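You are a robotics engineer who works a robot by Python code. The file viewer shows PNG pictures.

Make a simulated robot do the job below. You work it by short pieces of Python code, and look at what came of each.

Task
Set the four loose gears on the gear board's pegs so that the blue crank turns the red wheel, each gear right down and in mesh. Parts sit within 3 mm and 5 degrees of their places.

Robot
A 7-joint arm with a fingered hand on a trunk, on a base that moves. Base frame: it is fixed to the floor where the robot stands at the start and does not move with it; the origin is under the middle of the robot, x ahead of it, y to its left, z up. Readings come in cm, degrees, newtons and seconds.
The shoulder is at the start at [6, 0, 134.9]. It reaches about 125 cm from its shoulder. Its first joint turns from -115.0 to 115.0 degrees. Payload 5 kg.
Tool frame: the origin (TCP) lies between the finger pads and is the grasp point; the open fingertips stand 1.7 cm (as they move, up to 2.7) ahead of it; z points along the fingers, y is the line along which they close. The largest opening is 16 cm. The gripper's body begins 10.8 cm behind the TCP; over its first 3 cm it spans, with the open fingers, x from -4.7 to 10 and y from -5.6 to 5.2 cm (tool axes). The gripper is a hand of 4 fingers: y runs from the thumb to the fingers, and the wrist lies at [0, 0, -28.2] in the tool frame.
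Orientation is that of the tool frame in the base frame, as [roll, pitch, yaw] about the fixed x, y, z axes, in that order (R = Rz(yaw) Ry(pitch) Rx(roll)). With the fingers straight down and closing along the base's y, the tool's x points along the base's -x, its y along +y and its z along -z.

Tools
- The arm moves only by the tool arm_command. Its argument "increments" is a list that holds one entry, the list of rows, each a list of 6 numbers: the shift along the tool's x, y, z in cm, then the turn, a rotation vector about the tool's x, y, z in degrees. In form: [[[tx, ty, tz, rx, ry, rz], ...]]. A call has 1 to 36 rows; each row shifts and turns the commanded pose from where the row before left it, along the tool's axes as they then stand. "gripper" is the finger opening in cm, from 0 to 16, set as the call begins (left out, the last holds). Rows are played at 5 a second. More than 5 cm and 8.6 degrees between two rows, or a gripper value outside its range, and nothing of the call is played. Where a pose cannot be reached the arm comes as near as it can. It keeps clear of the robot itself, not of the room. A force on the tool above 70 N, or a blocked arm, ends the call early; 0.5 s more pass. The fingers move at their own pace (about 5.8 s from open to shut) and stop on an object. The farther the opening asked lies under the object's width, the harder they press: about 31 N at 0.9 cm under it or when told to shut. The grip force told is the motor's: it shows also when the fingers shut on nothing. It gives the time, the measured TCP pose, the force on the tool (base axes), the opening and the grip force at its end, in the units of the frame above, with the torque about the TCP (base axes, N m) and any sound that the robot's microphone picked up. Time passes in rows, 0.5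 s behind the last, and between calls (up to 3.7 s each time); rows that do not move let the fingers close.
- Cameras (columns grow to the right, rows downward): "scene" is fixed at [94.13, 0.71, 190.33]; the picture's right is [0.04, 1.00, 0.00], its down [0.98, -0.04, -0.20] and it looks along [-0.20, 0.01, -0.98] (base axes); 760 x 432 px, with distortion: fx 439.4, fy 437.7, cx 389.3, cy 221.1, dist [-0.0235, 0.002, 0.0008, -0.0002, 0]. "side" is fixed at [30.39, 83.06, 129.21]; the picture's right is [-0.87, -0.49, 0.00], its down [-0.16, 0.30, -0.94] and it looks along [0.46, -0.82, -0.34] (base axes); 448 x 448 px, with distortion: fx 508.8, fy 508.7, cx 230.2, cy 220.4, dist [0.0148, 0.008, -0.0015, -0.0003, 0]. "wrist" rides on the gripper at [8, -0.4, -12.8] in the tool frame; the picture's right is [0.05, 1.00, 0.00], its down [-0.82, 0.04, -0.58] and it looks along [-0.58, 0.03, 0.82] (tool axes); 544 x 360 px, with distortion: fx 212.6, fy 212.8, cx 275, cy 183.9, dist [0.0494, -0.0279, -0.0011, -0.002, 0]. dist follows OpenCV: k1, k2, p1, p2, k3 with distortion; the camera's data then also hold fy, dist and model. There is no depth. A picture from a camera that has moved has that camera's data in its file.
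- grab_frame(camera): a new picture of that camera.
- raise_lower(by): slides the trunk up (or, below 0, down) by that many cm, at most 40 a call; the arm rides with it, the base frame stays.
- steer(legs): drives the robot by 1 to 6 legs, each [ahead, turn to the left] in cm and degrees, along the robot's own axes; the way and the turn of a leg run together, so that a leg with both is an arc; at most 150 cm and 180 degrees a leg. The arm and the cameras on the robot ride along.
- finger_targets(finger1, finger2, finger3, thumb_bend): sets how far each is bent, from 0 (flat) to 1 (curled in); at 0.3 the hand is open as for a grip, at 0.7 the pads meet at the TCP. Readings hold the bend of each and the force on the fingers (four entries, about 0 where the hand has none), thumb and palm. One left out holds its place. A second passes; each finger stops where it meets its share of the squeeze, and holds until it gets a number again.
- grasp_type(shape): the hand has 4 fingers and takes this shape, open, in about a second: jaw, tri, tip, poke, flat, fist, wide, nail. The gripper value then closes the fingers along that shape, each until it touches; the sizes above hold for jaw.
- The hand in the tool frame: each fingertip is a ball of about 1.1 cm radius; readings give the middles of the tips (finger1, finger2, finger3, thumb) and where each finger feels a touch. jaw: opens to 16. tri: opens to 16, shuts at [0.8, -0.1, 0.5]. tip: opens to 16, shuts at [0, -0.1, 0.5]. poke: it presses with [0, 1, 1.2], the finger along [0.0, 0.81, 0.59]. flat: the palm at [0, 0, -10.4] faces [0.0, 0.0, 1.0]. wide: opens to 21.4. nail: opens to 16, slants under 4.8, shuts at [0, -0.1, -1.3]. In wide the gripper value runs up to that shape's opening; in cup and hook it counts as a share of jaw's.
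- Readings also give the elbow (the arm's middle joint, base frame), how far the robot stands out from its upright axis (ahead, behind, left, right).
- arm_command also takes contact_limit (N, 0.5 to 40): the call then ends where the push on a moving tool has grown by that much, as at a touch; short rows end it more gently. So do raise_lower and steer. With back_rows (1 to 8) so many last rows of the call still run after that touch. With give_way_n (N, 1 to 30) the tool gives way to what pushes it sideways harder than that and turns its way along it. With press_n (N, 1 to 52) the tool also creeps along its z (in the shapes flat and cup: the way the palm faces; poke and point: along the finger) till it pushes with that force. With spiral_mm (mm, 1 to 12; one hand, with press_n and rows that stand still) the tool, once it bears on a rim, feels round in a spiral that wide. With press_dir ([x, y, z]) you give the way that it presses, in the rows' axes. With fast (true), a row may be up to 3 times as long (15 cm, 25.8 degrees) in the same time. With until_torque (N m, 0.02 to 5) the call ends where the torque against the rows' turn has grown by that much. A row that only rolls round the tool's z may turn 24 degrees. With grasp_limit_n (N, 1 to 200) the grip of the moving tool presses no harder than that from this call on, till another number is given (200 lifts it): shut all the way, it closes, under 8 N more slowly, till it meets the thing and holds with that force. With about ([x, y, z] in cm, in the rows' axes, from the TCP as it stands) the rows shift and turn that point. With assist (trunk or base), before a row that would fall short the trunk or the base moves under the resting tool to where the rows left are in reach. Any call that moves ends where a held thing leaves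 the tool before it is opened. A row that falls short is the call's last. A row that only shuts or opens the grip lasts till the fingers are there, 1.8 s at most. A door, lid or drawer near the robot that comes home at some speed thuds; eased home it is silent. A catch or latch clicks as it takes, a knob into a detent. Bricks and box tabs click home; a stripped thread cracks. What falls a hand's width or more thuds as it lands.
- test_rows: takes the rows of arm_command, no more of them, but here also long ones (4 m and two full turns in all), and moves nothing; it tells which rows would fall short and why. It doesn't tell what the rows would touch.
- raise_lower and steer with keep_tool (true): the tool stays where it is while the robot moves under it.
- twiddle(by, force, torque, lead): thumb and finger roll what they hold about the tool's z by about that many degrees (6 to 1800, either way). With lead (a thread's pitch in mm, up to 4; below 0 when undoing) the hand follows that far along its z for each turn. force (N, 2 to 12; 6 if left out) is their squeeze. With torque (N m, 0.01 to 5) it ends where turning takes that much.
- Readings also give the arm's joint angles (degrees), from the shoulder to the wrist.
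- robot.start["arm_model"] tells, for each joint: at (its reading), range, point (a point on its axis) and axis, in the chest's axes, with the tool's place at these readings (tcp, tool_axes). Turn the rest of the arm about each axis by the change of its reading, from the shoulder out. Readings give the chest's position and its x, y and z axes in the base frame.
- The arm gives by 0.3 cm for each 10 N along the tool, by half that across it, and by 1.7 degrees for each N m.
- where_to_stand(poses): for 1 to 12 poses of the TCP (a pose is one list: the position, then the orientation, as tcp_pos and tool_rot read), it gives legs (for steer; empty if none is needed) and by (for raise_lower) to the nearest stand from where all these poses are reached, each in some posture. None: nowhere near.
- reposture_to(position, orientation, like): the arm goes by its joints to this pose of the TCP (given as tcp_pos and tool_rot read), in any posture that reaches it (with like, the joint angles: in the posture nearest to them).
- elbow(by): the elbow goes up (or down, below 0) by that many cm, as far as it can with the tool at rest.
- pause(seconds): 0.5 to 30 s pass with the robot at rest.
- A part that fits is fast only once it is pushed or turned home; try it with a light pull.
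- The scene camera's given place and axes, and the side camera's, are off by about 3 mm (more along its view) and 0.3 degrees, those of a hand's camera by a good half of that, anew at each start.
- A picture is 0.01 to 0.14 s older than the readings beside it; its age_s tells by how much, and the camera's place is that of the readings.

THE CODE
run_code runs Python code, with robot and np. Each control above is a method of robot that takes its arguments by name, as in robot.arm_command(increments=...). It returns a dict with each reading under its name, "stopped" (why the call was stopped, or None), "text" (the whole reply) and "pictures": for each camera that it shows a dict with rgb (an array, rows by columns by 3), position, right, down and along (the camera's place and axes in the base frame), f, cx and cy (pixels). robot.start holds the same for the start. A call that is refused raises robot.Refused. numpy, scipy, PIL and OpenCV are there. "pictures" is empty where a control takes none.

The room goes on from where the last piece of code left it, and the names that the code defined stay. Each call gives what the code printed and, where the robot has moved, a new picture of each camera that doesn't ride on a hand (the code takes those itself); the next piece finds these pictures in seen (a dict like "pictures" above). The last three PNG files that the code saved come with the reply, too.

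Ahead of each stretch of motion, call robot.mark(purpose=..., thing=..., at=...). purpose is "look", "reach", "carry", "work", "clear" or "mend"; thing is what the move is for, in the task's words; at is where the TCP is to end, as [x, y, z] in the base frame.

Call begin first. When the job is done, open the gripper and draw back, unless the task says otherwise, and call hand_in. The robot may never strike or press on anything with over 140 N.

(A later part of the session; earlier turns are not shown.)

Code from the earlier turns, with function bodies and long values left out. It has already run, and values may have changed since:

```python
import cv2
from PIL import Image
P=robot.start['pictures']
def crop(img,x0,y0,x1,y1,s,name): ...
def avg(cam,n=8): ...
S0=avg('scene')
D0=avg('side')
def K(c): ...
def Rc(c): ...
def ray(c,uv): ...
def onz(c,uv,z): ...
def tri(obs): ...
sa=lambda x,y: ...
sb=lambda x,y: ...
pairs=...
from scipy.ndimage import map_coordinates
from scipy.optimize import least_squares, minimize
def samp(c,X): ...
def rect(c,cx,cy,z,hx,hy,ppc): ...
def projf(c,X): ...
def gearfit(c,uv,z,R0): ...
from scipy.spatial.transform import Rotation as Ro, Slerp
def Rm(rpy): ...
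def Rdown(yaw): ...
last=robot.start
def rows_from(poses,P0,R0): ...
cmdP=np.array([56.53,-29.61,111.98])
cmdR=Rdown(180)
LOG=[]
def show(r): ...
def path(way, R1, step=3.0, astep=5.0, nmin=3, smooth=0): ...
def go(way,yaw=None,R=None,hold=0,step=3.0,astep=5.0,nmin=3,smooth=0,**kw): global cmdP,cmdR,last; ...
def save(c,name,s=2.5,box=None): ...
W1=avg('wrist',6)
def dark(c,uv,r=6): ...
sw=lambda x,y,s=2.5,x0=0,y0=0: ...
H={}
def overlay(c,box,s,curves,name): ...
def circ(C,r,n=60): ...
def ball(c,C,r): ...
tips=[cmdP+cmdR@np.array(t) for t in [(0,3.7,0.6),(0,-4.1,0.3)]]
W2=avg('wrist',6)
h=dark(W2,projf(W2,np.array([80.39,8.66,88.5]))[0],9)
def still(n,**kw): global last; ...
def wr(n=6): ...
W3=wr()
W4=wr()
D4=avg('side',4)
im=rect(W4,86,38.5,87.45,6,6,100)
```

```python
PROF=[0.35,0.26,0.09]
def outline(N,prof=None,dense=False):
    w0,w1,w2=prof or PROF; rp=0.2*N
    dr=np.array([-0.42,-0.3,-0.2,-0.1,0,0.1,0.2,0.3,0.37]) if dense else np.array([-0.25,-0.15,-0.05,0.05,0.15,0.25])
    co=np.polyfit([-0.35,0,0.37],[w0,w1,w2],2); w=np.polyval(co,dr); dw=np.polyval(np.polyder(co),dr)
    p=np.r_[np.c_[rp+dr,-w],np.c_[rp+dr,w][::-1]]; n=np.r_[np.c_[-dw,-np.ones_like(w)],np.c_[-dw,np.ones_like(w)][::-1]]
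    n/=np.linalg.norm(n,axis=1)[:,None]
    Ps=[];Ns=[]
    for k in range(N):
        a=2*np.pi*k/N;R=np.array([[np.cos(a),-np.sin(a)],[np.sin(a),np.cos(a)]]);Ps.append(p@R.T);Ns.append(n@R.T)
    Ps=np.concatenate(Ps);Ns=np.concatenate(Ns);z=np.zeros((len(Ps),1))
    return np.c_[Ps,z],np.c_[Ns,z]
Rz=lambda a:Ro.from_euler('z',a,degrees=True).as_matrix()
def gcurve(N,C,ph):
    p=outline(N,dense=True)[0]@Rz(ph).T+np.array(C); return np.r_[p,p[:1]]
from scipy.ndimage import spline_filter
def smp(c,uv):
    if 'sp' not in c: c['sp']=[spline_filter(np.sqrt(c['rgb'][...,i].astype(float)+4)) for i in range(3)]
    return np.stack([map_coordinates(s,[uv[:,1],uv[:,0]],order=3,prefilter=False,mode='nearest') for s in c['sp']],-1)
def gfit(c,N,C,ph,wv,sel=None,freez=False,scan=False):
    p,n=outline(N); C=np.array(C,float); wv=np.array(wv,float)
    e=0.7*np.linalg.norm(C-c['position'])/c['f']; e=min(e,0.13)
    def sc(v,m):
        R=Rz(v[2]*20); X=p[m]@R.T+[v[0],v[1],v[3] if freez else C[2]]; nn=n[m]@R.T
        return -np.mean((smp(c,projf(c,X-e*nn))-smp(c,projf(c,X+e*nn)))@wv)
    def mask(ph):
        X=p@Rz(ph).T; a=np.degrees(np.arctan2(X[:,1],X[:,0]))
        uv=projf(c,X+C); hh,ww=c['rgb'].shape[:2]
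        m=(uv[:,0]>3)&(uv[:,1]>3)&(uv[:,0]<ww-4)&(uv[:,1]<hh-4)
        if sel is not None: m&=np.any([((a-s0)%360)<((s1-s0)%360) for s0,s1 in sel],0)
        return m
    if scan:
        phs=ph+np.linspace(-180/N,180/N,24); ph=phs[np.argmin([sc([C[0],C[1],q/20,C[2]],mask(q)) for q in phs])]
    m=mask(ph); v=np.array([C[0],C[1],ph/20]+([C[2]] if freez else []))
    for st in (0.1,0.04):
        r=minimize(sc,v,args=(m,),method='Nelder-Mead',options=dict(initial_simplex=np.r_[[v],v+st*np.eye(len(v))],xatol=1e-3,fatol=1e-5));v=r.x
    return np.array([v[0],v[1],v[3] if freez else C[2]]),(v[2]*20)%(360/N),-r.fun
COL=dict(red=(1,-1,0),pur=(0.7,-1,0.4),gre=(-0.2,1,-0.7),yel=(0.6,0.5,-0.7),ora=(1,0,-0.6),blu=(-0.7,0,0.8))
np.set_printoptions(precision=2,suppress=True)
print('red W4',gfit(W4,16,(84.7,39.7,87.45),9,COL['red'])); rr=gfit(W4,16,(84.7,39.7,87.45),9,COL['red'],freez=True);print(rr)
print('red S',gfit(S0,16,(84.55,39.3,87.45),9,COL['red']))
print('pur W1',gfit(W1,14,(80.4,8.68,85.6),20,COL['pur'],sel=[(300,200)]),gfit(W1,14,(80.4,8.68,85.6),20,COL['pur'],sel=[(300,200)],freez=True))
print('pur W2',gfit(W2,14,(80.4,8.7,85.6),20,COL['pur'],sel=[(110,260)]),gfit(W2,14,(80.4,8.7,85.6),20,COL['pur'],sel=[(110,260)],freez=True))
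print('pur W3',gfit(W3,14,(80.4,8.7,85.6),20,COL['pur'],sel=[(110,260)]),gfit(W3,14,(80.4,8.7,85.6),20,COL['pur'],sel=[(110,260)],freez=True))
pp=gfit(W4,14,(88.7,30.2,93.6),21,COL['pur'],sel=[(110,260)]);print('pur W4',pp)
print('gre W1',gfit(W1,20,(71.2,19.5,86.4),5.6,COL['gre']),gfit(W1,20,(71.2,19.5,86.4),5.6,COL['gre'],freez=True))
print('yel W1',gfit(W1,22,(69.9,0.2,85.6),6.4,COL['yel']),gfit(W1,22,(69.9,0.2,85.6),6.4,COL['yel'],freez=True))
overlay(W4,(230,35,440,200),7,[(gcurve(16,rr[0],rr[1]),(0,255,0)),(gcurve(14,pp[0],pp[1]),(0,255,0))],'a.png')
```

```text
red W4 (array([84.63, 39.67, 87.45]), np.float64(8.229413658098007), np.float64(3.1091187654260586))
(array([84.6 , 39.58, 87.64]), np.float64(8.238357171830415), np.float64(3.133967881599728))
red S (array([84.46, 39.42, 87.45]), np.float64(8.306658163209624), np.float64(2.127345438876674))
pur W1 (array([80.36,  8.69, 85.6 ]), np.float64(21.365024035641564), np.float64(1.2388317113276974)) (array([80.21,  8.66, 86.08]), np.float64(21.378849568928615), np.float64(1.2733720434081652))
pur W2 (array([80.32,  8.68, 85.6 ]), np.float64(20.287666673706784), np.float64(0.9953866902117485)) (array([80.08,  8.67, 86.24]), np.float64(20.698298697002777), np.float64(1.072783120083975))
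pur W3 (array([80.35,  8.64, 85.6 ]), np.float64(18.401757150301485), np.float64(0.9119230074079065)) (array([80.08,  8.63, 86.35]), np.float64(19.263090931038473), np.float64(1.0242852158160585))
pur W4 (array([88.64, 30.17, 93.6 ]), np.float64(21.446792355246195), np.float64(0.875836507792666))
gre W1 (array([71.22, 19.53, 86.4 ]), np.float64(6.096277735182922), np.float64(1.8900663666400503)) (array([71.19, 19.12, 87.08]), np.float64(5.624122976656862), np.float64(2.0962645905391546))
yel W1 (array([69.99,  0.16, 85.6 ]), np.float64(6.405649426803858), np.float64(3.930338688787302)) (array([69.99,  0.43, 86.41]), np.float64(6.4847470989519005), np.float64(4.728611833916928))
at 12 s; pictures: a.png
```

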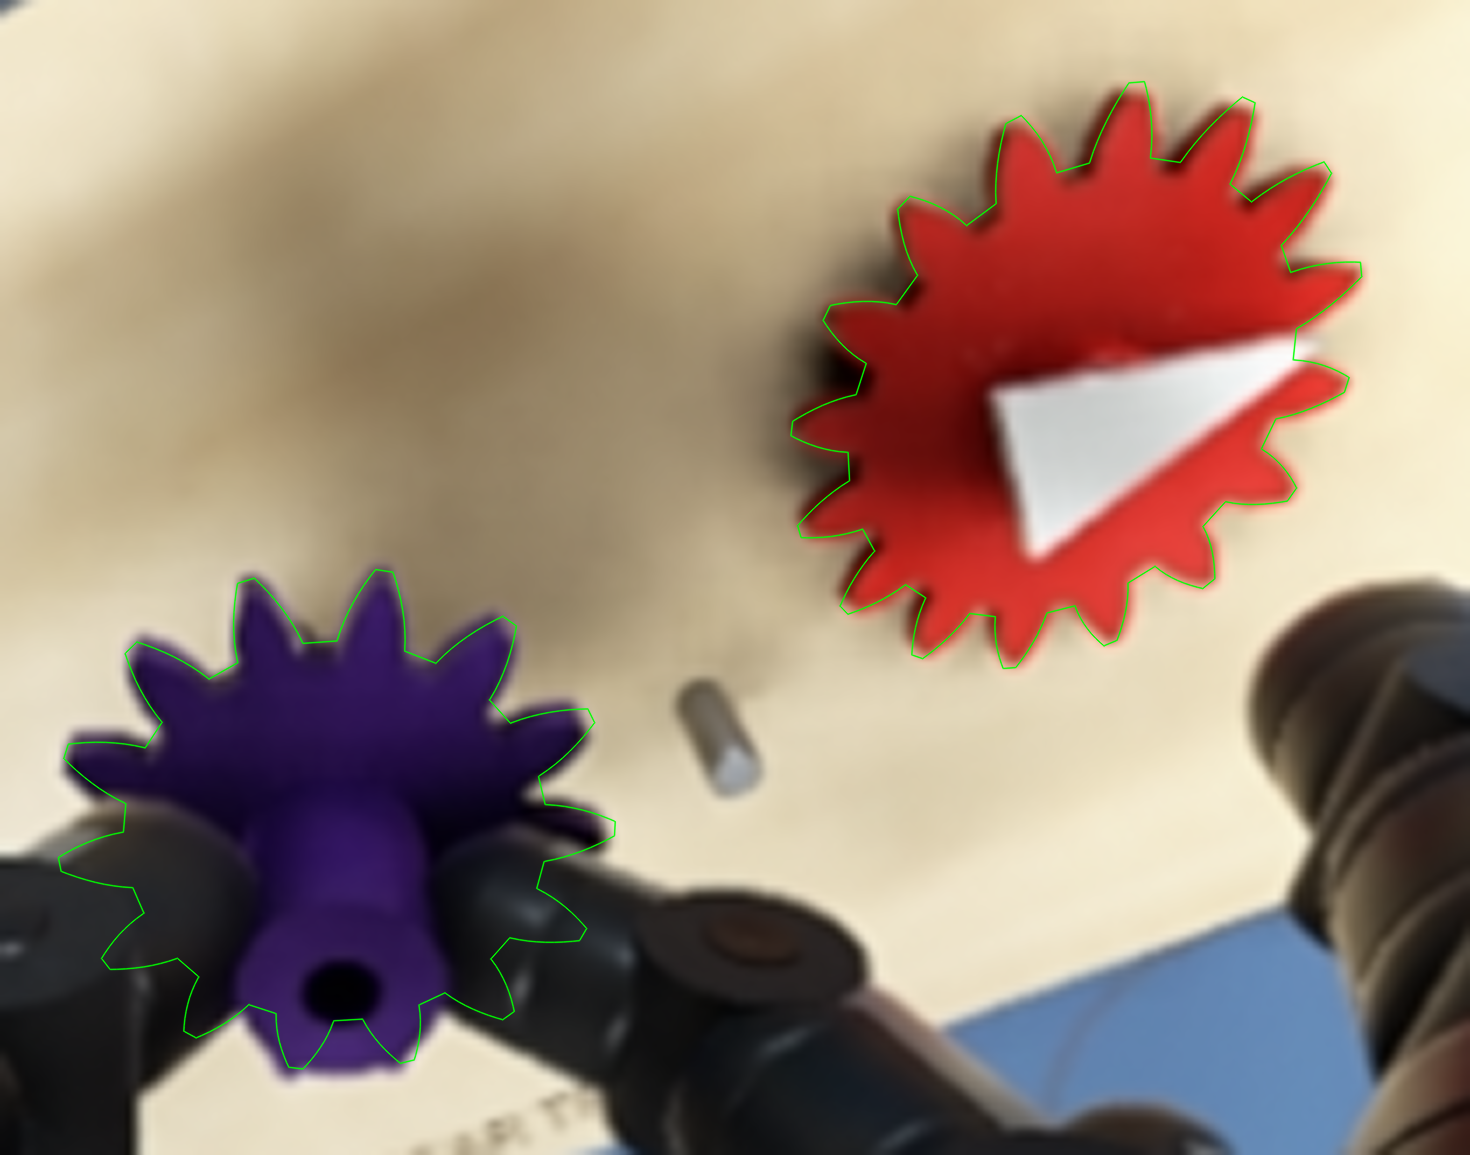

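```python
from scipy.spatial import ConvexHull
def pegsil(c,x,y,z0,z1,r=0.38,ch=0.12):
    X=np.r_[circ((x,y,z0),r,40),circ((x,y,z1-0.25),r,40),circ((x,y,z1),r-ch,40)]
    uv=projf(c,X); hh=uv[ConvexHull(uv).vertices]; hh=np.r_[hh,hh[:1]]
    s=np.r_[0,np.cumsum(np.linalg.norm(np.diff(hh,axis=0),axis=1))]; t=np.linspace(0,s[-1],160,endpoint=False)
    q=np.c_[np.interp(t,s,hh[:,0]),np.interp(t,s,hh[:,1])]; d=np.roll(q,-1,0)-np.roll(q,1,0); n=np.c_[d[:,1],-d[:,0]]; n/=np.linalg.norm(n,axis=1)[:,None]
    return q,n
def pegfit(c,x,y,z0=86.8,z1=89.4,free=False):
    def sc(v):
        q,n=pegsil(c,v[0],v[1],z0,v[2] if free else z1,v[3] if free else 0.38)
        return np.mean((smp(c,q-0.7*n)-smp(c,q+0.7*n))@[1,0.5,0])
    v=np.array([x,y]+([z1,0.38] if free else []))
    for st in (0.1,0.03): v=minimize(sc,v,method='Nelder-Mead',options=dict(initial_simplex=np.r_[[v],v+st*np.eye(len(v))],xatol=1e-3,fatol=1e-5)).x
    return v
print(onz(W4,sw(402,328,16,305,115),86.8),onz(W4,sw(487,487,16,305,115),89.35))
print(pegfit(W4,89.3,36.0),pegfit(W4,89.3,36.0,free=True))
h4=dark(W4,h,9); zc=W4['position'][2]-(W3['position'][2]-88.5); g4=onz(W4,h4,zc); print('hole',g4)
# side camera: peg axes and held hole
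PEG0=dict(p1=(95.07,20.37),p2=(94.41,26.32),p3=(88.84,29.41),p4=(89.28,35.83))
for k,(x,y) in PEG0.items():
    a=pegfit(D0,x+.1,y+.1); print(k,'side',a,pegfit(D0,x+.1,y+.1,free=True))
hs=dark(D4,sw(627,196,10,10,235),3); print(hs,onz(D4,hs,zc),onz(D4,sw(627,197,10,10,235),zc))
print('pur on table side',onz(D0,sw(291,469,11,165,220),88.5))
for k,uv in dict(c1=(119,385),s1=(161,397),tip=(1045,208)).items():
    X=tri([(S0,sa(*pairs[k][0])),(D0,sb(*pairs[k][1]))])[0]; print(k,X,onz(W4,sw(*uv),X[2]))
print(tri([(W1,sw(606,556)),(W4,sw(119,385))]),tri([(W1,sw(635,566)),(W4,sw(161,397))]))
```

```text
[89.32 35.98 86.8 ] [89.29 35.97 89.35]
[89.34 35.98] [89.31 35.96 89.54  0.37]
hole [88.76 30.22 96.4 ]
p1 side [95.33 20.43] [95.51 20.28 88.77  0.39]
p2 side [94.81 26.29] [94.84 26.26 89.34  0.42]
p3 side [89.19 29.45] [89.21 29.43 89.37  0.4 ]
p4 side [89.6  35.85] [89.61 35.84 89.38  0.4 ]
[ 71.94 253.81] [89.33 29.67 96.4 ] [89.16 29.78 96.4 ]
pur on table side [80.57  8.62 88.5 ]
c1 [94.25  4.22 86.85] [94.1   4.72 86.85]
s1 [94.68  5.95 86.94] [94.53  6.43 86.94]
tip [83.28 41.94 88.91] [83.4  41.68 88.91]
(array([94.21,  4.47, 86.59]), [array([-0.1,  0.3]), array([ 0.2, -0.3])]) (array([94.73,  6.13, 86.7 ]), [array([ 0.1, -0.2]), array([-0.2,  0.3])])
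at 12 s; pictures: none, as the robot has not moved
```

```python
MNT_R=np.mean([W['cmd'][1].T@Rc(W).T for W in (W1,W2,W4)],0); MNT_R=Ro.from_matrix(MNT_R).as_matrix(); MNT_P=np.array([7.98,-0.39,-12.84])
AM=robot.start['arm_model']
def fk(r):
    R=np.eye(3);t=np.zeros(3)
    for q,a,p,ax in zip(r['joint angles'],AM['at'],AM['point'],AM['axis']):
        ax=np.array(ax)/np.linalg.norm(ax);Ri=Ro.from_rotvec(ax*np.radians(q-a)).as_matrix();ti=np.array(p)-Ri@p
        t=R@ti+t;R=R@Ri
    return R@AM['tcp']+t+r['chest position'],Ro.from_matrix(R@np.array(AM['tool_axes']).T).as_euler('xyz',degrees=True)
for p,R,r in LOG: print(p,r['tcp_pos'],r['tool_rot'],*fk(r))
CAM=dict(S=S0,D=D0,W1=W1,W2=W2,W4=W4)
OBS=[]
def ob(cn,pn,uv,s): OBS.append((cn,pn,np.array(uv,float),s))
for k,uv in dict(ora=(465,111),pur=(291,469),yel=(1043,418),gre=(407,855)).items():
    ob('S',k,H[k][0],.15); ob('D',k,sw(*uv,11,165,220),.2)
    if len(H[k])>2: ob('W1',k,H[k][2],.3 if k!='ora' else .6)
ob('W2','pur',h,.2)
for k in ['c1','c2','c3','s1','s2','s3','knob','tip']:
    ob('S',k,sa(*pairs[k][0]),.35); ob('D',k,sb(*pairs[k][1]),.35)
for k,uv in dict(c1=(606,556),s1=(635,566),knob=(774,733),p1t=(900,613)).items(): ob('W1',k,sw(*uv),.5)
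for k,uv in dict(c1=(119,385),s1=(161,397),tip=(1047,207)).items(): ob('W4',k,sw(*uv),.5 if k!='tip' else 1.)
for k,uv in dict(p1=(418,693),p2=(654,658),p3=(756,431),p4=(1008,438)).items(): ob('S',k+'t',sw(*uv,9,430,235),.25)
for k,(x,y) in PEG0.items():
    v=pegfit(D0,x+.1,y+.1,free=True) if k!='p1' else np.r_[pegfit(D0,x+.1,y+.1),89.4]
    s=.2 if k!='p1' else .5
    ob('D',k+'b',projf(D0,np.array([v[0],v[1],86.8]))[0],s); ob('D',k+'t',projf(D0,np.array([v[0],v[1],v[2]]))[0],s)
v=pegfit(W4,89.3,36.0,free=True); ob('W4','p4b',projf(W4,np.array([v[0],v[1],86.8]))[0],.25); ob('W4','p4t',projf(W4,v[:3])[0],.25)
ob('S','red',projf(S0,gfit(S0,16,(84.55,39.3,87.45),9,COL['red'])[0])[0],.2); ob('W4','red',projf(W4,rr[0])[0],.3)
ob('W2','held2',dark(W3,h,9),.15); ob('W4','held4',h4,.15); ob('D','held4',sw(629,198,10,10,235),.25)
ob('W1','ft1',projf(W1,tips[0])[0]+[28/8,0],.6); ob('W1','ft2',projf(W1,tips[1])[0]+[24/8,-4/8],.6)
def adj(c,d):
    c2=dict(c); R=Ro.from_rotvec(np.radians(d[3:])).as_matrix()@Rc(c).T
    c2['position']=c['position']+d[:3]; c2['right'],c2['down'],c2['along']=R.T; return c2
def wcam(W,m,d=np.zeros(6)):
    p,R=W['cmd']; R=Ro.from_rotvec(np.radians(d[3:])).as_matrix()@R; p=p+d[:3]
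    c2=dict(W); c2['position']=p+R@(MNT_P+m[:3]); c2['right'],c2['down'],c2['along']=(R@Ro.from_rotvec(np.radians(m[3:])).as_matrix()@MNT_R).T; c2['tool']=(p,R); return c2
VAR=dict(S=np.zeros(6),D=np.zeros(6),M=np.zeros(6),W1=np.zeros(6),W2=np.zeros(6),W4=np.zeros(6),z=np.array([88.5,86.8,89.4]),
  ora=[87,-8],pur=[80.4,8.5],yel=[70,0],gre=[71.2,19.3],c1=[94.2,4.2],c2=[72.5,40.2],c3=[111.4,14.5],s1=[94.7,6],s2=[74.3,39.8],s3=[109.6,15],knob=[102.7,14.3,91.8],tip=[83.3,41.9,88.9],red=[84.6,39.5],held=[0,0,-.5],**{k:list(v) for k,v in PEG0.items()})
def unpack(x):
    o={};i=0
    for k,v in VAR.items(): o[k]=x[i:i+len(v)];i+=len(v)
    return o
def cams(o): return {k:(adj(c,o[k]) if k in 'SD' else wcam(c,o['M'],o[k])) for k,c in CAM.items()}
def pt(o,C,n):
    zh,zb,zt=o['z']
    if n in('ora','pur','yel','gre'):return np.r_[o[n],zh]
    if n[0]=='c':return np.r_[o[n],zb]
    if n[0]=='s':return np.r_[o[n],zb+.06]
    if n in('red','blu'):return np.r_[o[n],zb+.6]
    if n[0]=='p':return np.r_[o[n[:2]],dict(t=zt,b=zb,h=zh+1.8)[n[2]]]
    if n[:4]=='held':p,R=C['W'+n[4:]]['tool'];return p+R@o['held']
    if n[:2]=='ft':p,R=C['W1']['tool'];return p+R@np.array([(0,3.7,0.6),(0,-4.1,0.3)][int(n[2])-1])
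    return o[n]
def res(x):
    o=unpack(x);C=cams(o);r=[]
    for cn,pn,uv,s in OBS:r+=list((projf(C[cn],pt(o,C,pn))[0]-uv)/s)
    for k in CAM: r+=list(o[k]/([.35]*3+[.3]*3 if k in 'SD' else [.04]*3+[.1]*3))
    r+=list(o['M']/.18); return np.array(r)
def BA():
    global O,CC,sol
    sol=least_squares(res,np.concatenate([np.array(v,float) for v in VAR.values()]),loss='soft_l1'); O=unpack(sol.x); CC=cams(O)
    sd=unpack(np.sqrt(np.diag(np.linalg.inv(sol.jac.T@sol.jac))))
    for k in O: print(k,O[k],'+-',sd[k])
    rs=res(sol.x)[:2*len(OBS)].reshape(-1,2); print([(a[0],a[1],b) for a,b in zip(OBS,rs) if np.abs(b).max()>1.6],np.sqrt(np.mean(rs**2)))
BA()
```

```text
[80.3  8.4 95. ] [80.26, 8.38, 95.07] [180.0, 0.1, 180.0] [80.34  8.49 94.97] [ 179.96   -0.05 -179.98]
[80.38  8.48 88.  ] [80.4, 8.53, 88.0] [180.0, 0.1, 180.0] [80.43  8.55 87.9 ] [179.92  -0.01 179.99]
[80.38  8.48 88.  ] [80.4, 8.53, 88.0] [180.0, 0.1, 180.0] [80.44  8.55 87.9 ] [179.92  -0.01 179.99]
[88.6 30.  96. ] [88.66, 30.1, 96.15] [-179.9, 0.2, -178.5] [88.78 29.96 96.06] [-179.88    0.4  -178.56]
S [ 0.25  0.1  -0.21  0.03 -0.06  0.08] +- [0.34 0.28 0.21 0.15 0.19 0.11]
D [-0.07 -0.04  0.2  -0.02  0.26  0.08] +- [0.2  0.19 0.17 0.09 0.11 0.12]
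M [ 0.02 -0.26  0.02 -0.01 -0.27 -0.02] +- [0.07 0.05 0.09 0.13 0.21 0.12]
W1 [-0.01  0.01  0.01  0.02 -0.   -0.01] +- [0.03 0.03 0.04 0.1  0.1  0.09]
W2 [-0.01 -0.01 -0.01  0.   -0.   -0.  ] +- [0.04 0.03 0.04 0.1  0.1  0.1 ]
W4 [ 0.02 -0.    0.   -0.   -0.05  0.02] +- [0.04 0.04 0.04 0.09 0.12 0.09]
z [88.39 86.71 89.29] +- [0.11 0.12 0.12]
ora [87.14 -8.06] +- [0.1  0.08]
pur [80.52  8.48] +- [0.08 0.04]
yel [70.04 -0.05] +- [0.08 0.07]
gre [71.29 19.29] +- [0.07 0.06]
c1 [94.3   4.28] +- [0.11 0.07]
c2 [72.65 40.18] +- [0.1  0.09]
c3 [111.55  14.51] +- [0.14 0.11]
s1 [94.82  5.93] +- [0.11 0.07]
s2 [74.46 39.74] +- [0.1  0.09]
s3 [109.73  14.98] +- [0.13 0.09]
knob [102.86  14.31  91.71] +- [0.12 0.08 0.14]
tip [83.46 41.78 88.66] +- [0.1  0.1  0.13]
red [84.72 39.55] +- [0.09 0.08]
held [-0.18  0.   -0.46] +- [0.09 0.03 0.13]
p1 [95.23 20.37] +- [0.1  0.07]
p2 [94.62 26.34] +- [0.1  0.07]
p3 [89.05 29.43] +- [0.09 0.07]
p4 [89.46 35.84] +- [0.09 0.07]
[('S', 'c1', array([-0.4 , -2.46])), ('S', 'tip', array([-3.05, -0.29])), ('W1', 'p1t', array([0.37, 2.28]))] 0.617909744843604
at 12 s; pictures: none, as the robot has not moved
```

```python
W1['read']=LOG[0][2];W2['read']=LOG[1][2]
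MNT_R=Ro.from_matrix(np.mean([Rm(W['read']['tool_rot']).T@Rc(W).T for W in (W1,W2,W4)]+[Rm(robot.start['tool_rot']).T@Rc(P['wrist']).T],0)).as_matrix(); MNT_P=np.array([8.0,-0.39,-12.81])
def toolpose(W):
    Ra=Rm(W['read']['tool_rot']);Rb=Rc(W).T@MNT_R.T; R=Ro.from_matrix((Ra+Rb)/2).as_matrix()
    return (np.array(W['read']['tcp_pos'])+W['position']-R@MNT_P)/2,R
def wcam(W,m,d=np.zeros(6)):
    if 'tp' not in W: W['tp']=toolpose(W)
    p,R=W['tp']; R=Ro.from_rotvec(np.radians(d[3:])).as_matrix()@R; p=p+d[:3]
    c2=dict(W); c2['position']=p+R@(MNT_P+m[:3]); c2['right'],c2['down'],c2['along']=(R@Ro.from_rotvec(np.radians(m[3:])).as_matrix()@MNT_R).T; c2['tool']=(p,R); return c2
BA()
for k in ('W1','W2','W4'): print(k,CC[k]['tool'][0]-CAM[k]['cmd'][0],Ro.from_matrix(CC[k]['tool'][1]@CAM[k]['cmd'][1].T).as_rotvec(degrees=True))
print('target',cmdP[:2]+O['p4']-pt(O,CC,'held4')[:2])
def meshph(CA,NA,phA,CB,NB):
    d=np.array(CB[:2])-np.array(CA[:2]); phi=np.degrees(np.arctan2(d[1],d[0]))
    return (phi+180+(0.5-(phA-phi)*NA/360)*360/NB)%(360/NB)
print('purple phase wanted',meshph(O['red'],16,8.25,O['p4'],14))
c=CC['W4']; g=pt(O,CC,'held4')
for wv in [(0.7,-1,0.4),(-1,-1,0)]:
    for sel in [(120,245),(140,225)]: print(g,gfit(c,14,g-[0,0,2.95],21,wv,sel=[sel]))
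print([np.linalg.norm(O[a]-O[b]) for a,b in [('p1','p2'),('p2','p3'),('p3','p4'),('p4','red')]])
```

```text
S [ 0.29  0.1  -0.07  0.02 -0.05  0.02] +- [0.35 0.28 0.21 0.15 0.19 0.11]
D [-0.03  0.06  0.28 -0.01  0.25  0.03] +- [0.19 0.19 0.17 0.09 0.11 0.11]
M [-0.03 -0.27 -0.01 -0.02 -0.31  0.03] +- [0.08 0.05 0.09 0.13 0.22 0.12]
W1 [ 0.01  0.03  0.    0.03 -0.02 -0.01] +- [0.03 0.04 0.04 0.1  0.1  0.09]
W2 [-0.   -0.02 -0.    0.   -0.   -0.  ] +- [0.04 0.04 0.04 0.1  0.1  0.1 ]
W4 [-0.   -0.01 -0.   -0.   -0.03  0.  ] +- [0.04 0.04 0.04 0.09 0.1  0.09]
z [88.44 86.76 89.35] +- [0.11 0.12 0.12]
ora [87.16 -8.08] +- [0.1  0.08]
pur [80.55  8.48] +- [0.08 0.05]
yel [70.05 -0.04] +- [0.08 0.08]
gre [71.31 19.32] +- [0.07 0.06]
c1 [94.36  4.26] +- [0.11 0.08]
c2 [72.71 40.21] +- [0.09 0.09]
c3 [111.61  14.49] +- [0.14 0.11]
s1 [94.87  5.92] +- [0.11 0.07]
s2 [74.51 39.78] +- [0.1  0.09]
s3 [109.8   14.95] +- [0.13 0.09]
knob [102.92  14.29  91.77] +- [0.12 0.08 0.14]
tip [83.54 41.8  88.7 ] +- [0.1  0.1  0.13]
red [84.8  39.56] +- [0.09 0.08]
held [-0.17  0.   -0.47] +- [0.09 0.03 0.13]
p1 [95.28 20.37] +- [0.1  0.07]
p2 [94.68 26.34] +- [0.1  0.07]
p3 [89.11 29.44] +- [0.09 0.07]
p4 [89.53 35.85] +- [0.09 0.07]
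[('S', 'c1', array([-0.4, -2.2])), ('S', 'tip', array([-3.19, -0.2 ])), ('W1', 'p1t', array([0.34, 2.21]))] 0.6069746899740642
W1 [0.01 0.   0.1 ] [ 0.02 -0.08 -0.03]
W2 [ 0.03 -0.    0.03] [-0.03 -0.08  0.01]
W4 [0.06 0.02 0.06] [-0.07 -0.32 -0.03]
target [89.29 35.82]
purple phase wanted 24.56202314872194
[88.83 30.03 96.53] (array([88.82, 30.07, 93.58]), np.float64(23.00624247343865), np.float64(0.9363674015486171))
[88.83 30.03 96.53] (array([88.91, 30.07, 93.58]), np.float64(23.00111234376648), np.float64(0.9529602187276008))
[88.83 30.03 96.53] (array([88.83, 30.12, 93.58]), np.float64(24.79086571286009), np.float64(6.74107322347918))
[88.83 30.03 96.53] (array([88.95, 29.95, 93.58]), np.float64(20.364877452089146), np.float64(6.484033399938273))
[np.float64(6.002327854273212), np.float64(6.372796849316215), np.float64(6.423161765893759), np.float64(6.01541051636348)]
at 12 s; pictures: none, as the robot has not moved
```

```python
from scipy.ndimage import gaussian_filter
def poly(N,prof):
    w0,w1,w2,rt,ro=prof; rp=0.2*N
    dr=np.array([ro,-0.3,-0.15,0,0.12,0.24,rt]); co=np.polyfit([-0.35,0,0.37],[w0,w1,w2],2); w=np.polyval(co,dr)
    p=np.r_[np.c_[rp+dr,-w],np.c_[rp+dr,w][::-1]]; p=np.c_[p,np.zeros(len(p))]
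    return np.concatenate([p@Rz(360*k/N).T for k in range(N)])
GP=[0.33,0.25,0.08,0.35,-0.5]
def render(c,box,N,C,R,th=0.6,prof=None,ss=6,sig=0.8):
    x0,y0,x1,y1=box; p=poly(N,prof if prof is not None else GP)
    im=np.zeros(((y1-y0)*ss,(x1-x0)*ss),np.uint8); out=[]
    for i,z in enumerate(np.linspace(0,-th,6)):
        uv=(projf(c,(p+[0,0,z])@R.T+C)-[x0,y0]+.5)*ss-.5
        cv2.fillPoly(im,[np.round(uv*64).astype(np.int32)],255,cv2.LINE_8,6)
        if i==0: out.append(im.copy())
    out.append(im)
    return [gaussian_filter(cv2.resize(o.astype(np.float32)/255,(x1-x0,y1-y0),interpolation=cv2.INTER_AREA),sig) for o in out]
def sfit(c,N,C,ph,sel=None,free='xyp',top=None,name=None,th=0.6):
    # analysis by synthesis: top face, side wall and background each get a smooth local colour
    C=np.array(C,float); rp=.2*N; hh,ww=c['rgb'].shape[:2]
    uv=projf(c,np.r_[circ(C,rp+.9),circ(C-[0,0,.6],rp+.9)]); box=(max(0,int(uv[:,0].min())),max(0,int(uv[:,1].min())),min(ww,int(uv[:,0].max())+1),min(hh,int(uv[:,1].max())+1))
    x0,y0,x1,y1=box; I=np.sqrt(c['rgb'][y0:y1,x0:x1].astype(float)+4)
    m=np.zeros(I.shape[:2],np.uint8)
    for s0,s1 in sel or [(0,359.9)]:
        t=np.radians(np.linspace(s0,s0+(s1-s0)%360,60)); e=np.c_[np.cos(t),np.sin(t),0*t]
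        cv2.fillPoly(m,[np.round(projf(c,np.r_[C+e*(rp+.75),(C+e*(rp-.8))[::-1]])-[x0,y0]).astype(np.int32)],1)
    m=m>0; sg=max(3,0.6*c['f']/np.linalg.norm(C-c['position']))
    keys=list(free); stp=dict(x=.06,y=.06,z=.1,p=1.5,a=1.5,b=1.5,k=.02,l=.02,m=.02,n=.03,o=.03); base=dict(x=C[0],y=C[1],z=C[2],p=ph,a=0,b=0,**dict(zip('klmno',GP)))
    def par(v):
        d=dict(base)
        for k,x in zip(keys,v): d[k]+=x*stp[k]
        Cc=np.array([d['x'],d['y'],d['z']])
        if top is not None:
            ax=(top-Cc)/np.linalg.norm(top-Cc); d['a']=-np.degrees(ax[1]); d['b']=np.degrees(ax[0])
        return d,Cc,Ro.from_rotvec([d['a'],d['b'],0],degrees=True).as_matrix()@Rz(d['p'])
    def cost(v,ret=False):
        d,Cc,R=par(v); A,B=render(c,box,N,Cc,R,th,[d[k] for k in 'klmno'])
        F=np.stack([A,B-A,1-B],-1)*m[...,None]
        G=cv2.GaussianBlur((F[...,:,None]*F[...,None,:]).reshape(*m.shape,9).astype(np.float64),(0,0),sg).reshape(*m.shape,3,3)[m]
        b=cv2.GaussianBlur((F[...,:,None]*I[...,None,:]).reshape(*m.shape,9),(0,0),sg).reshape(*m.shape,3,3)[m]
        q=np.array([.7,-1,0]); col=np.linalg.solve(G+1e-6*np.eye(3)+0.004*np.outer(q,q),b)
        pr=np.einsum('ni,nij->nj',F[m],col)
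        return np.mean((pr-I[m])**2)
    v=np.zeros(len(keys))
    for st in (1,.4): r=minimize(cost,v,method='Nelder-Mead',options=dict(initial_simplex=np.r_[[v],v+st*np.eye(len(v))],xatol=.04,fatol=1e-3,maxfev=60*len(v)));v=r.x
    d,Cc,R=par(v)
    if name:
        p=poly(N,[d[k] for k in 'klmno'])@R.T+Cc; overlay(c,box,int(1000/(x1-x0)),[(np.r_[p,p[:1]],(255,255,255))],name)
    return {k:round(float(d[k]),3) for k in d if k in 'xyzpab' or k in keys},round(float(r.fun),3)
import time;t=time.time()
a=sfit(CC['W4'],16,np.r_[O['red'],87.36],8.2,sel=[(130,80)],free='xypklmno',name='a.png');print(a,time.time()-t)
print(sfit(CC['W1'],22,np.r_[O['yel'],85.55],6.4,sel=[(300,60)],free='xypklmno'))
GP=[a[0][k] for k in 'klmno']
print(sfit(c,14,g-[0,0,2.95],21.5,sel=[(115,255)],free='xyp',top=g,name='b.png'))
print(sfit(c,14,g-[0,0,2.95],21.5,sel=[(115,255)],free='xyzp',top=g))
print(sfit(CC['W1'],14,np.r_[O['pur'],85.55],21.5,sel=[(300,200)],free='xyzp'))
print(time.time()-t)
```

```text
({'x': 84.821, 'y': 39.64, 'z': 87.36, 'p': 8.33, 'a': 0.0, 'b': 0.0, 'k': 0.355, 'l': 0.278, 'm': 0.033, 'n': 0.339, 'o': -0.484}, 0.312) 2.201503038406372
({'x': 70.113, 'y': -0.127, 'z': 85.55, 'p': 6.74, 'a': 0.0, 'b': 0.0, 'k': 0.374, 'l': 0.294, 'm': 0.052, 'n': 0.353, 'o': -0.508}, 0.287)
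({'x': 88.959, 'y': 29.95, 'z': 93.584, 'p': 20.398, 'a': -1.478, 'b': -2.436}, 0.296)
({'x': 88.93, 'y': 29.965, 'z': 93.669, 'p': 20.805, 'a': -1.219, 'b': -1.943}, 0.286)
({'x': 80.55, 'y': 8.469, 'z': 85.581, 'p': 21.557, 'a': 0.0, 'b': 0.0}, 0.177)
6.893611907958984
at 12 s; pictures: a.png, b.png
```

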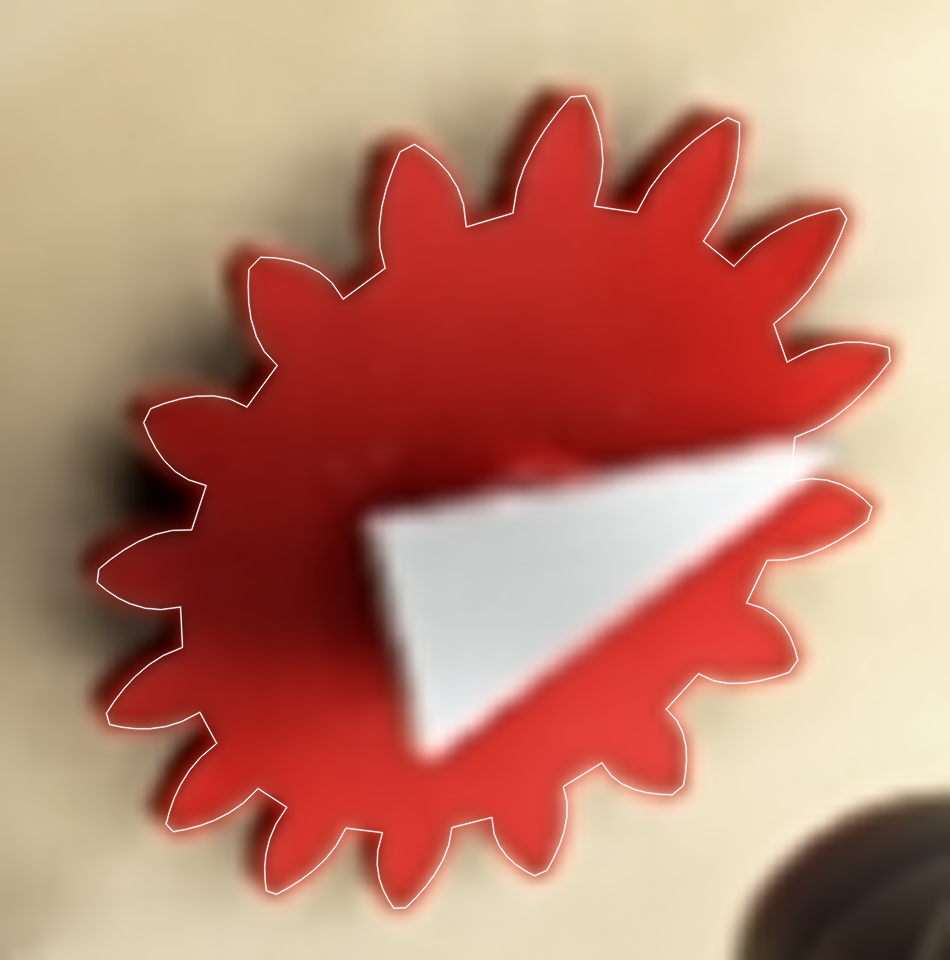

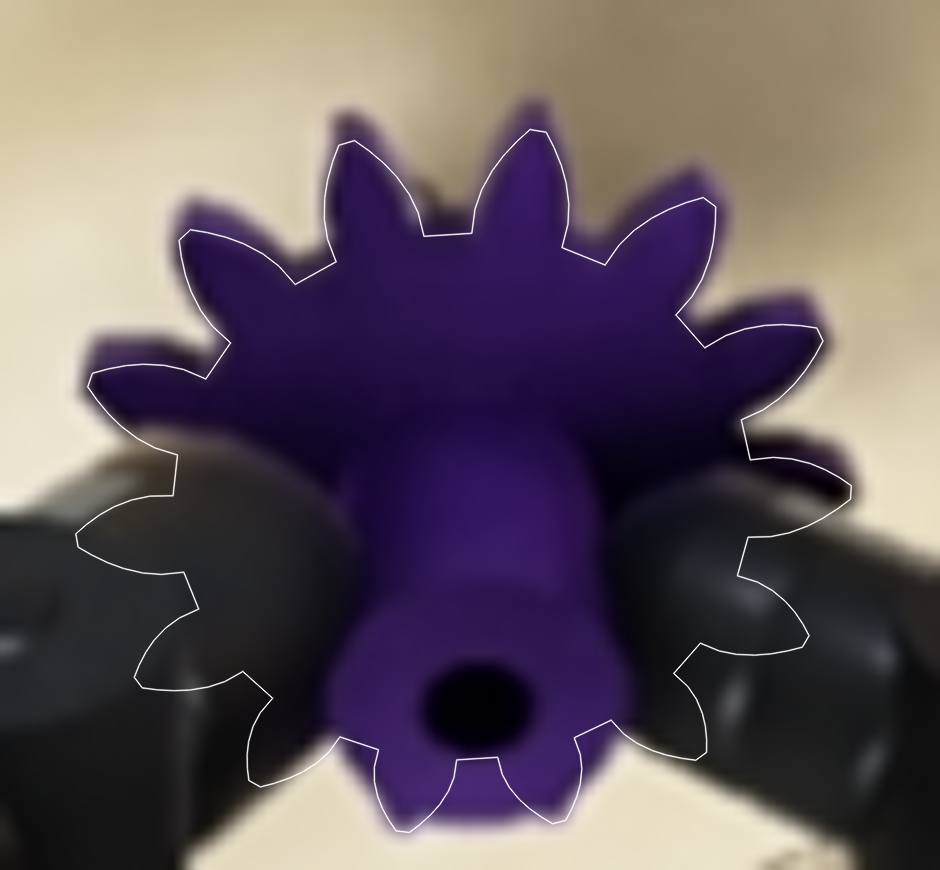

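```python
def Rt(yaw,a=0,b=0): return Ro.from_rotvec([a,b,0],degrees=True).as_matrix()@Rdown(yaw)
robot.mark(purpose='carry',thing='purple gear',at=[89.25,35.83,89.8])
go([(89.25,35.83,95.0),(89.25,35.83,93.0)],R=Rt(185.3,1.1,0.7),step=2,smooth=3,hold=1)
W5=wr(4); D5=avg('side',3)
go([(89.25,35.83,91.2)],step=0.45,contact_limit=3,hold=2)
W6=wr(4)
save(W5,'a.png',5,(190,40,470,220));save(W6,'b.png',5,(190,40,470,220)); save(avg('side',3),'c.png',9,(0,260,120,380))
print(dark(W5,h4,9),dark(W6,h4,9))
```

```text
{'stopped': None, 'time': 13.6, 'tcp_pos': [89.26, 35.79, 92.95], 'tool_rot': [179.0, -0.5, -174.7], 'contact_force': [-0.1, -1.0, -0.6], 'torque': [-0.03, 0.01, 0.02], 'finger_gap': 1.73, 'grasp_force': 20.1, 'finger forces': [0.0, 17.2, 0.0, 0.0, 17.2, 0.0], 'fingertips': [[3.06, 9.52, 0.37], [-0.04, 1.71, 0.64], [-3.01, 9.39, 0.54], [-0.03, -1.91, 0.3]], 'joint angles': [-15.1, 77.8, 21.0, 46.4, -22.8, 58.9, -63.3], 'chest position': [-0.02, 0.12, 134.95]}
{'stopped': None, 'time': 15.4, 'tcp_pos': [89.24, 35.81, 91.23], 'tool_rot': [179.0, -0.4, -174.7], 'contact_force': [0.6, 0.5, -0.6], 'torque': [0.01, 0.01, -0.03], 'finger_gap': 1.73, 'grasp_force': 20.3, 'finger forces': [0.0, 17.3, 0.0, 0.0, 17.2, 0.0], 'fingertips': [[3.06, 9.52, 0.37], [-0.04, 1.71, 0.64], [-3.01, 9.39, 0.54], [-0.03, -1.91, 0.3]], 'joint angles': [-15.3, 79.5, 20.8, 45.1, -22.9, 58.5, -63.5], 'chest position': [-0.03, 0.1, 134.95]}
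[278.49 176.21] [278.44 176.12]
at 15 s; pictures: scene, side, a.png, b.png, c.png
```

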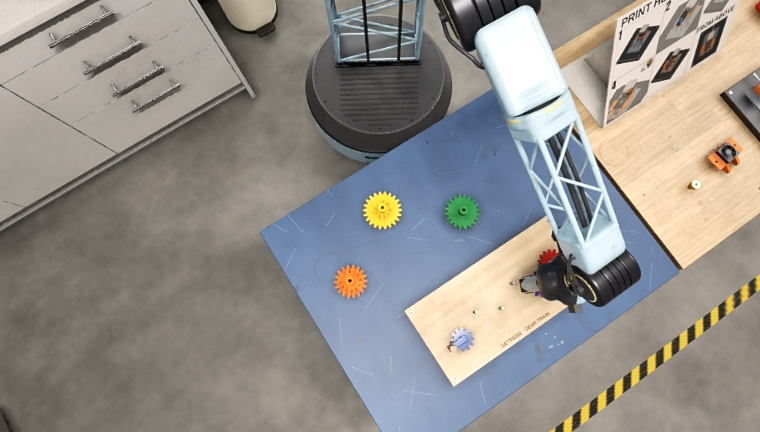

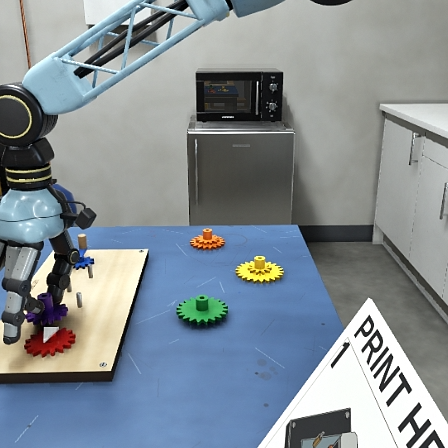

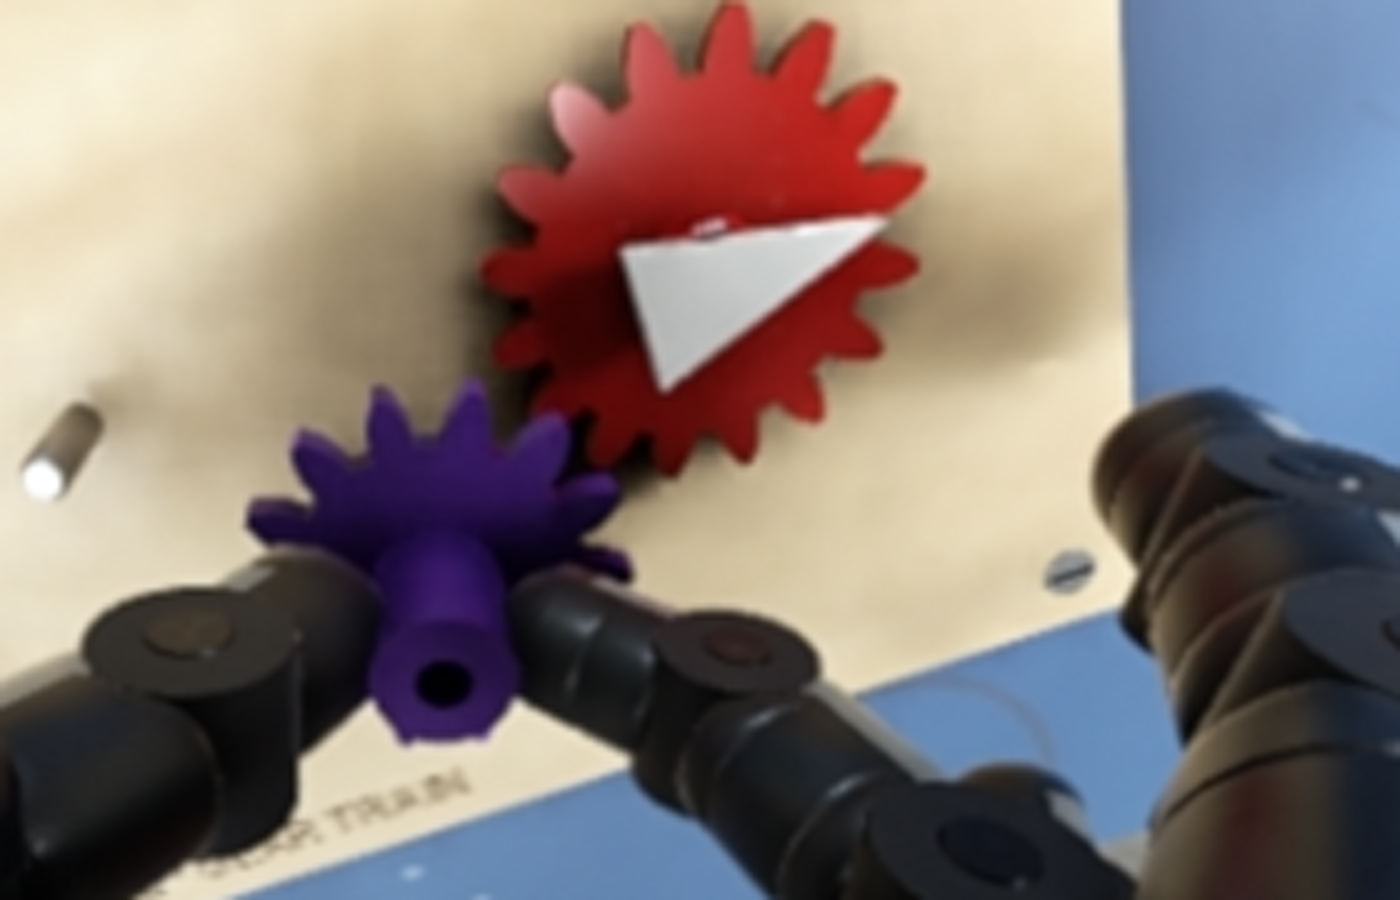

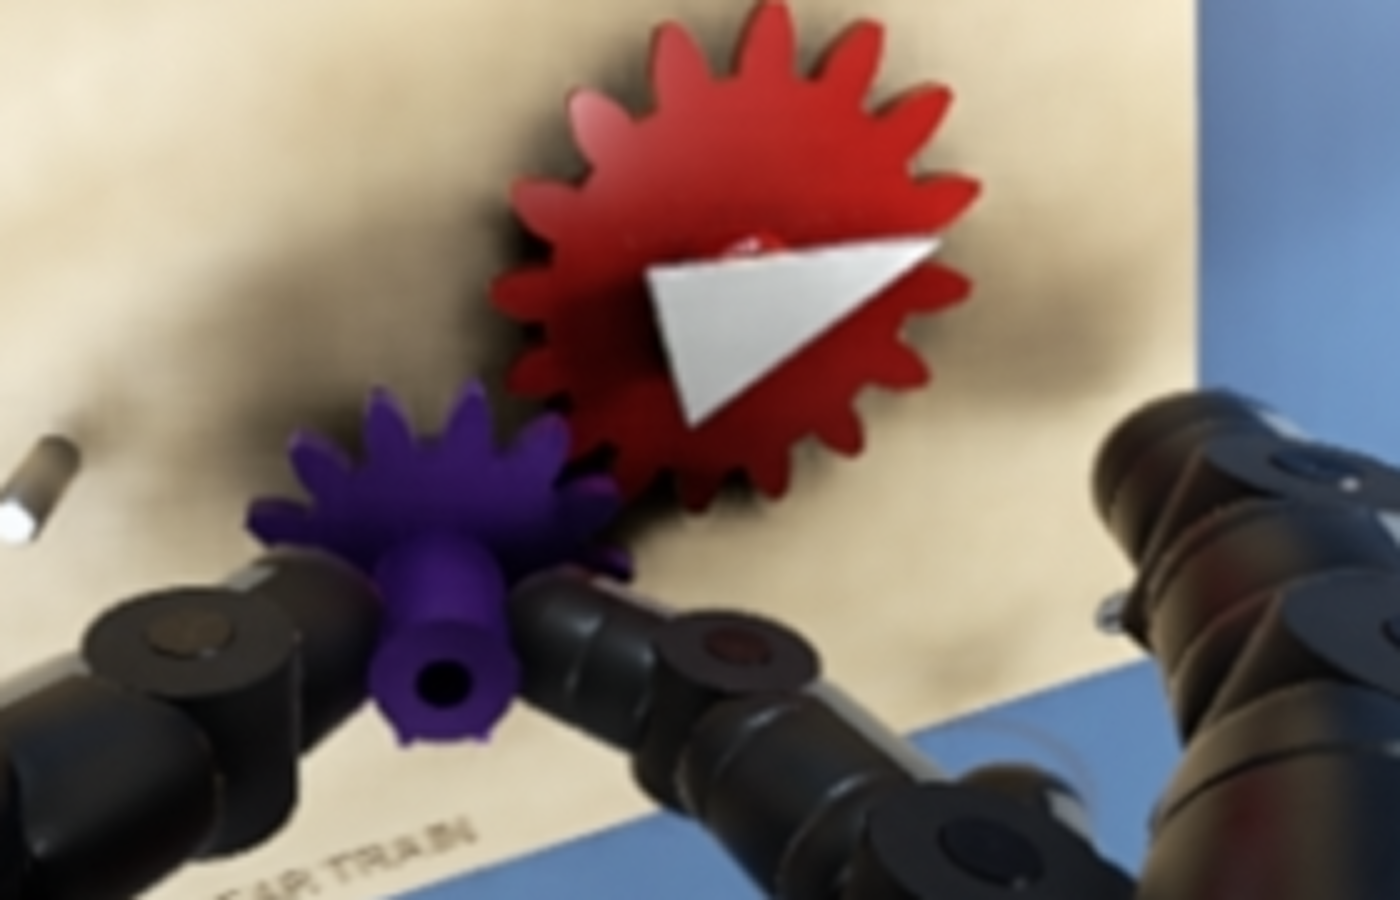

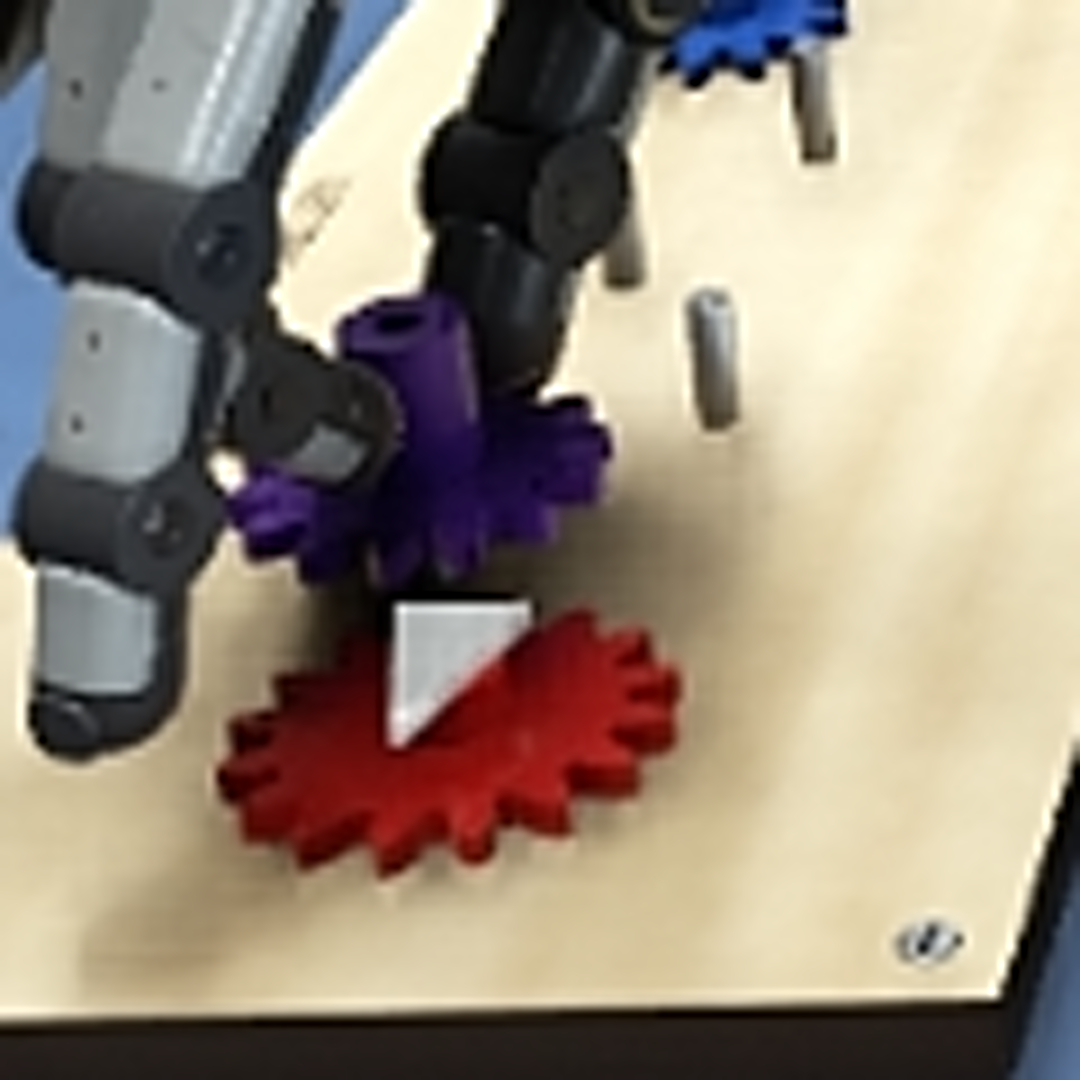

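```python
go([(89.25,35.83,89.55)],step=0.4,contact_limit=4,hold=2); print(last.get('mean force'))
W7=wr(4)
save(W7,'a.png',5,(190,40,470,220)); save(avg('side',3),'c.png',9,(0,260,120,380))
print(dark(W7,h4,9))
```

```text
time: 17.2
tcp_pos: [89.23, 35.81, 90.26]
tool_rot: [178.8, -0.4, -174.8]
contact_force: [1.2, -0.4, 0.8]
torque: [0.01, -0.02, 0.0]
finger_gap: 1.74
grasp_force: 20.3
shape: tip
bend: [0.27, 0.67, 0.27, 0.66]
finger forces: [0.1, 18.5, 0.0, 0.1, 19.0, 0.0]
fingertips: [[3.06, 9.52, 0.37], [0.03, 1.69, 0.51], [-3.01, 9.39, 0.54], [0.01, -2.04, 0.32]]
touch: [-, [0.02, 1.0, 0.5], -, [0.1, -1.07, 0.25]]
joint angles: [-15.4, 80.3, 20.7, 44.5, -22.8, 58.1, -63.7]
elbow: [53.72, 14.55, 139.33]
joints allow a turn about the tool's z of: [260.0, -120.0]
trunk travel left (down, up): [-70.4, 28.6]
robot x, y, heading: [-0.06, 0.02, -0.0]
stands out: [96.1, 31.0, 46.8, 35.0]
chest position: [-0.03, 0.09, 134.94]
chest axes: [[1.0, 0.0, -0.0001], [0.0, 1.0, -0.0001], [0.0001, 0.0001, 1.0]]
stopped in row 7: the force on the tool changed by as much as was asked; the commanded pose now lies on the row's line, as far along as the tool got
{'stopped': "stopped in row 7: the force on the tool changed by as much as was asked; the commanded pose now lies on the row's line, as far along as the tool got", 'time': 17.2, 'tcp_pos': [89.23, 35.81, 90.26], 'tool_rot': [178.8, -0.4, -174.8], 'contact_force': [1.2, -0.4, 0.8], 'torque': [0.01, -0.02, 0.0], 'finger_gap': 1.74, 'grasp_force': 20.3, 'finger forces': [0.1, 18.5, 0.0, 0.1, 19.0, 0.0], 'fingertips': [[3.06, 9.52, 0.37], [0.03, 1.69, 0.51], [-3.01, 9.39, 0.54], [0.01, -2.04, 0.32]], 'joint angles': [-15.4, 80.3, 20.7, 44.5, -22.8, 58.1, -63.7], 'chest position': [-0.03, 0.09, 134.94]}
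None
[278.   176.46]
at 17 s; pictures: scene, side, a.png, c.png
```

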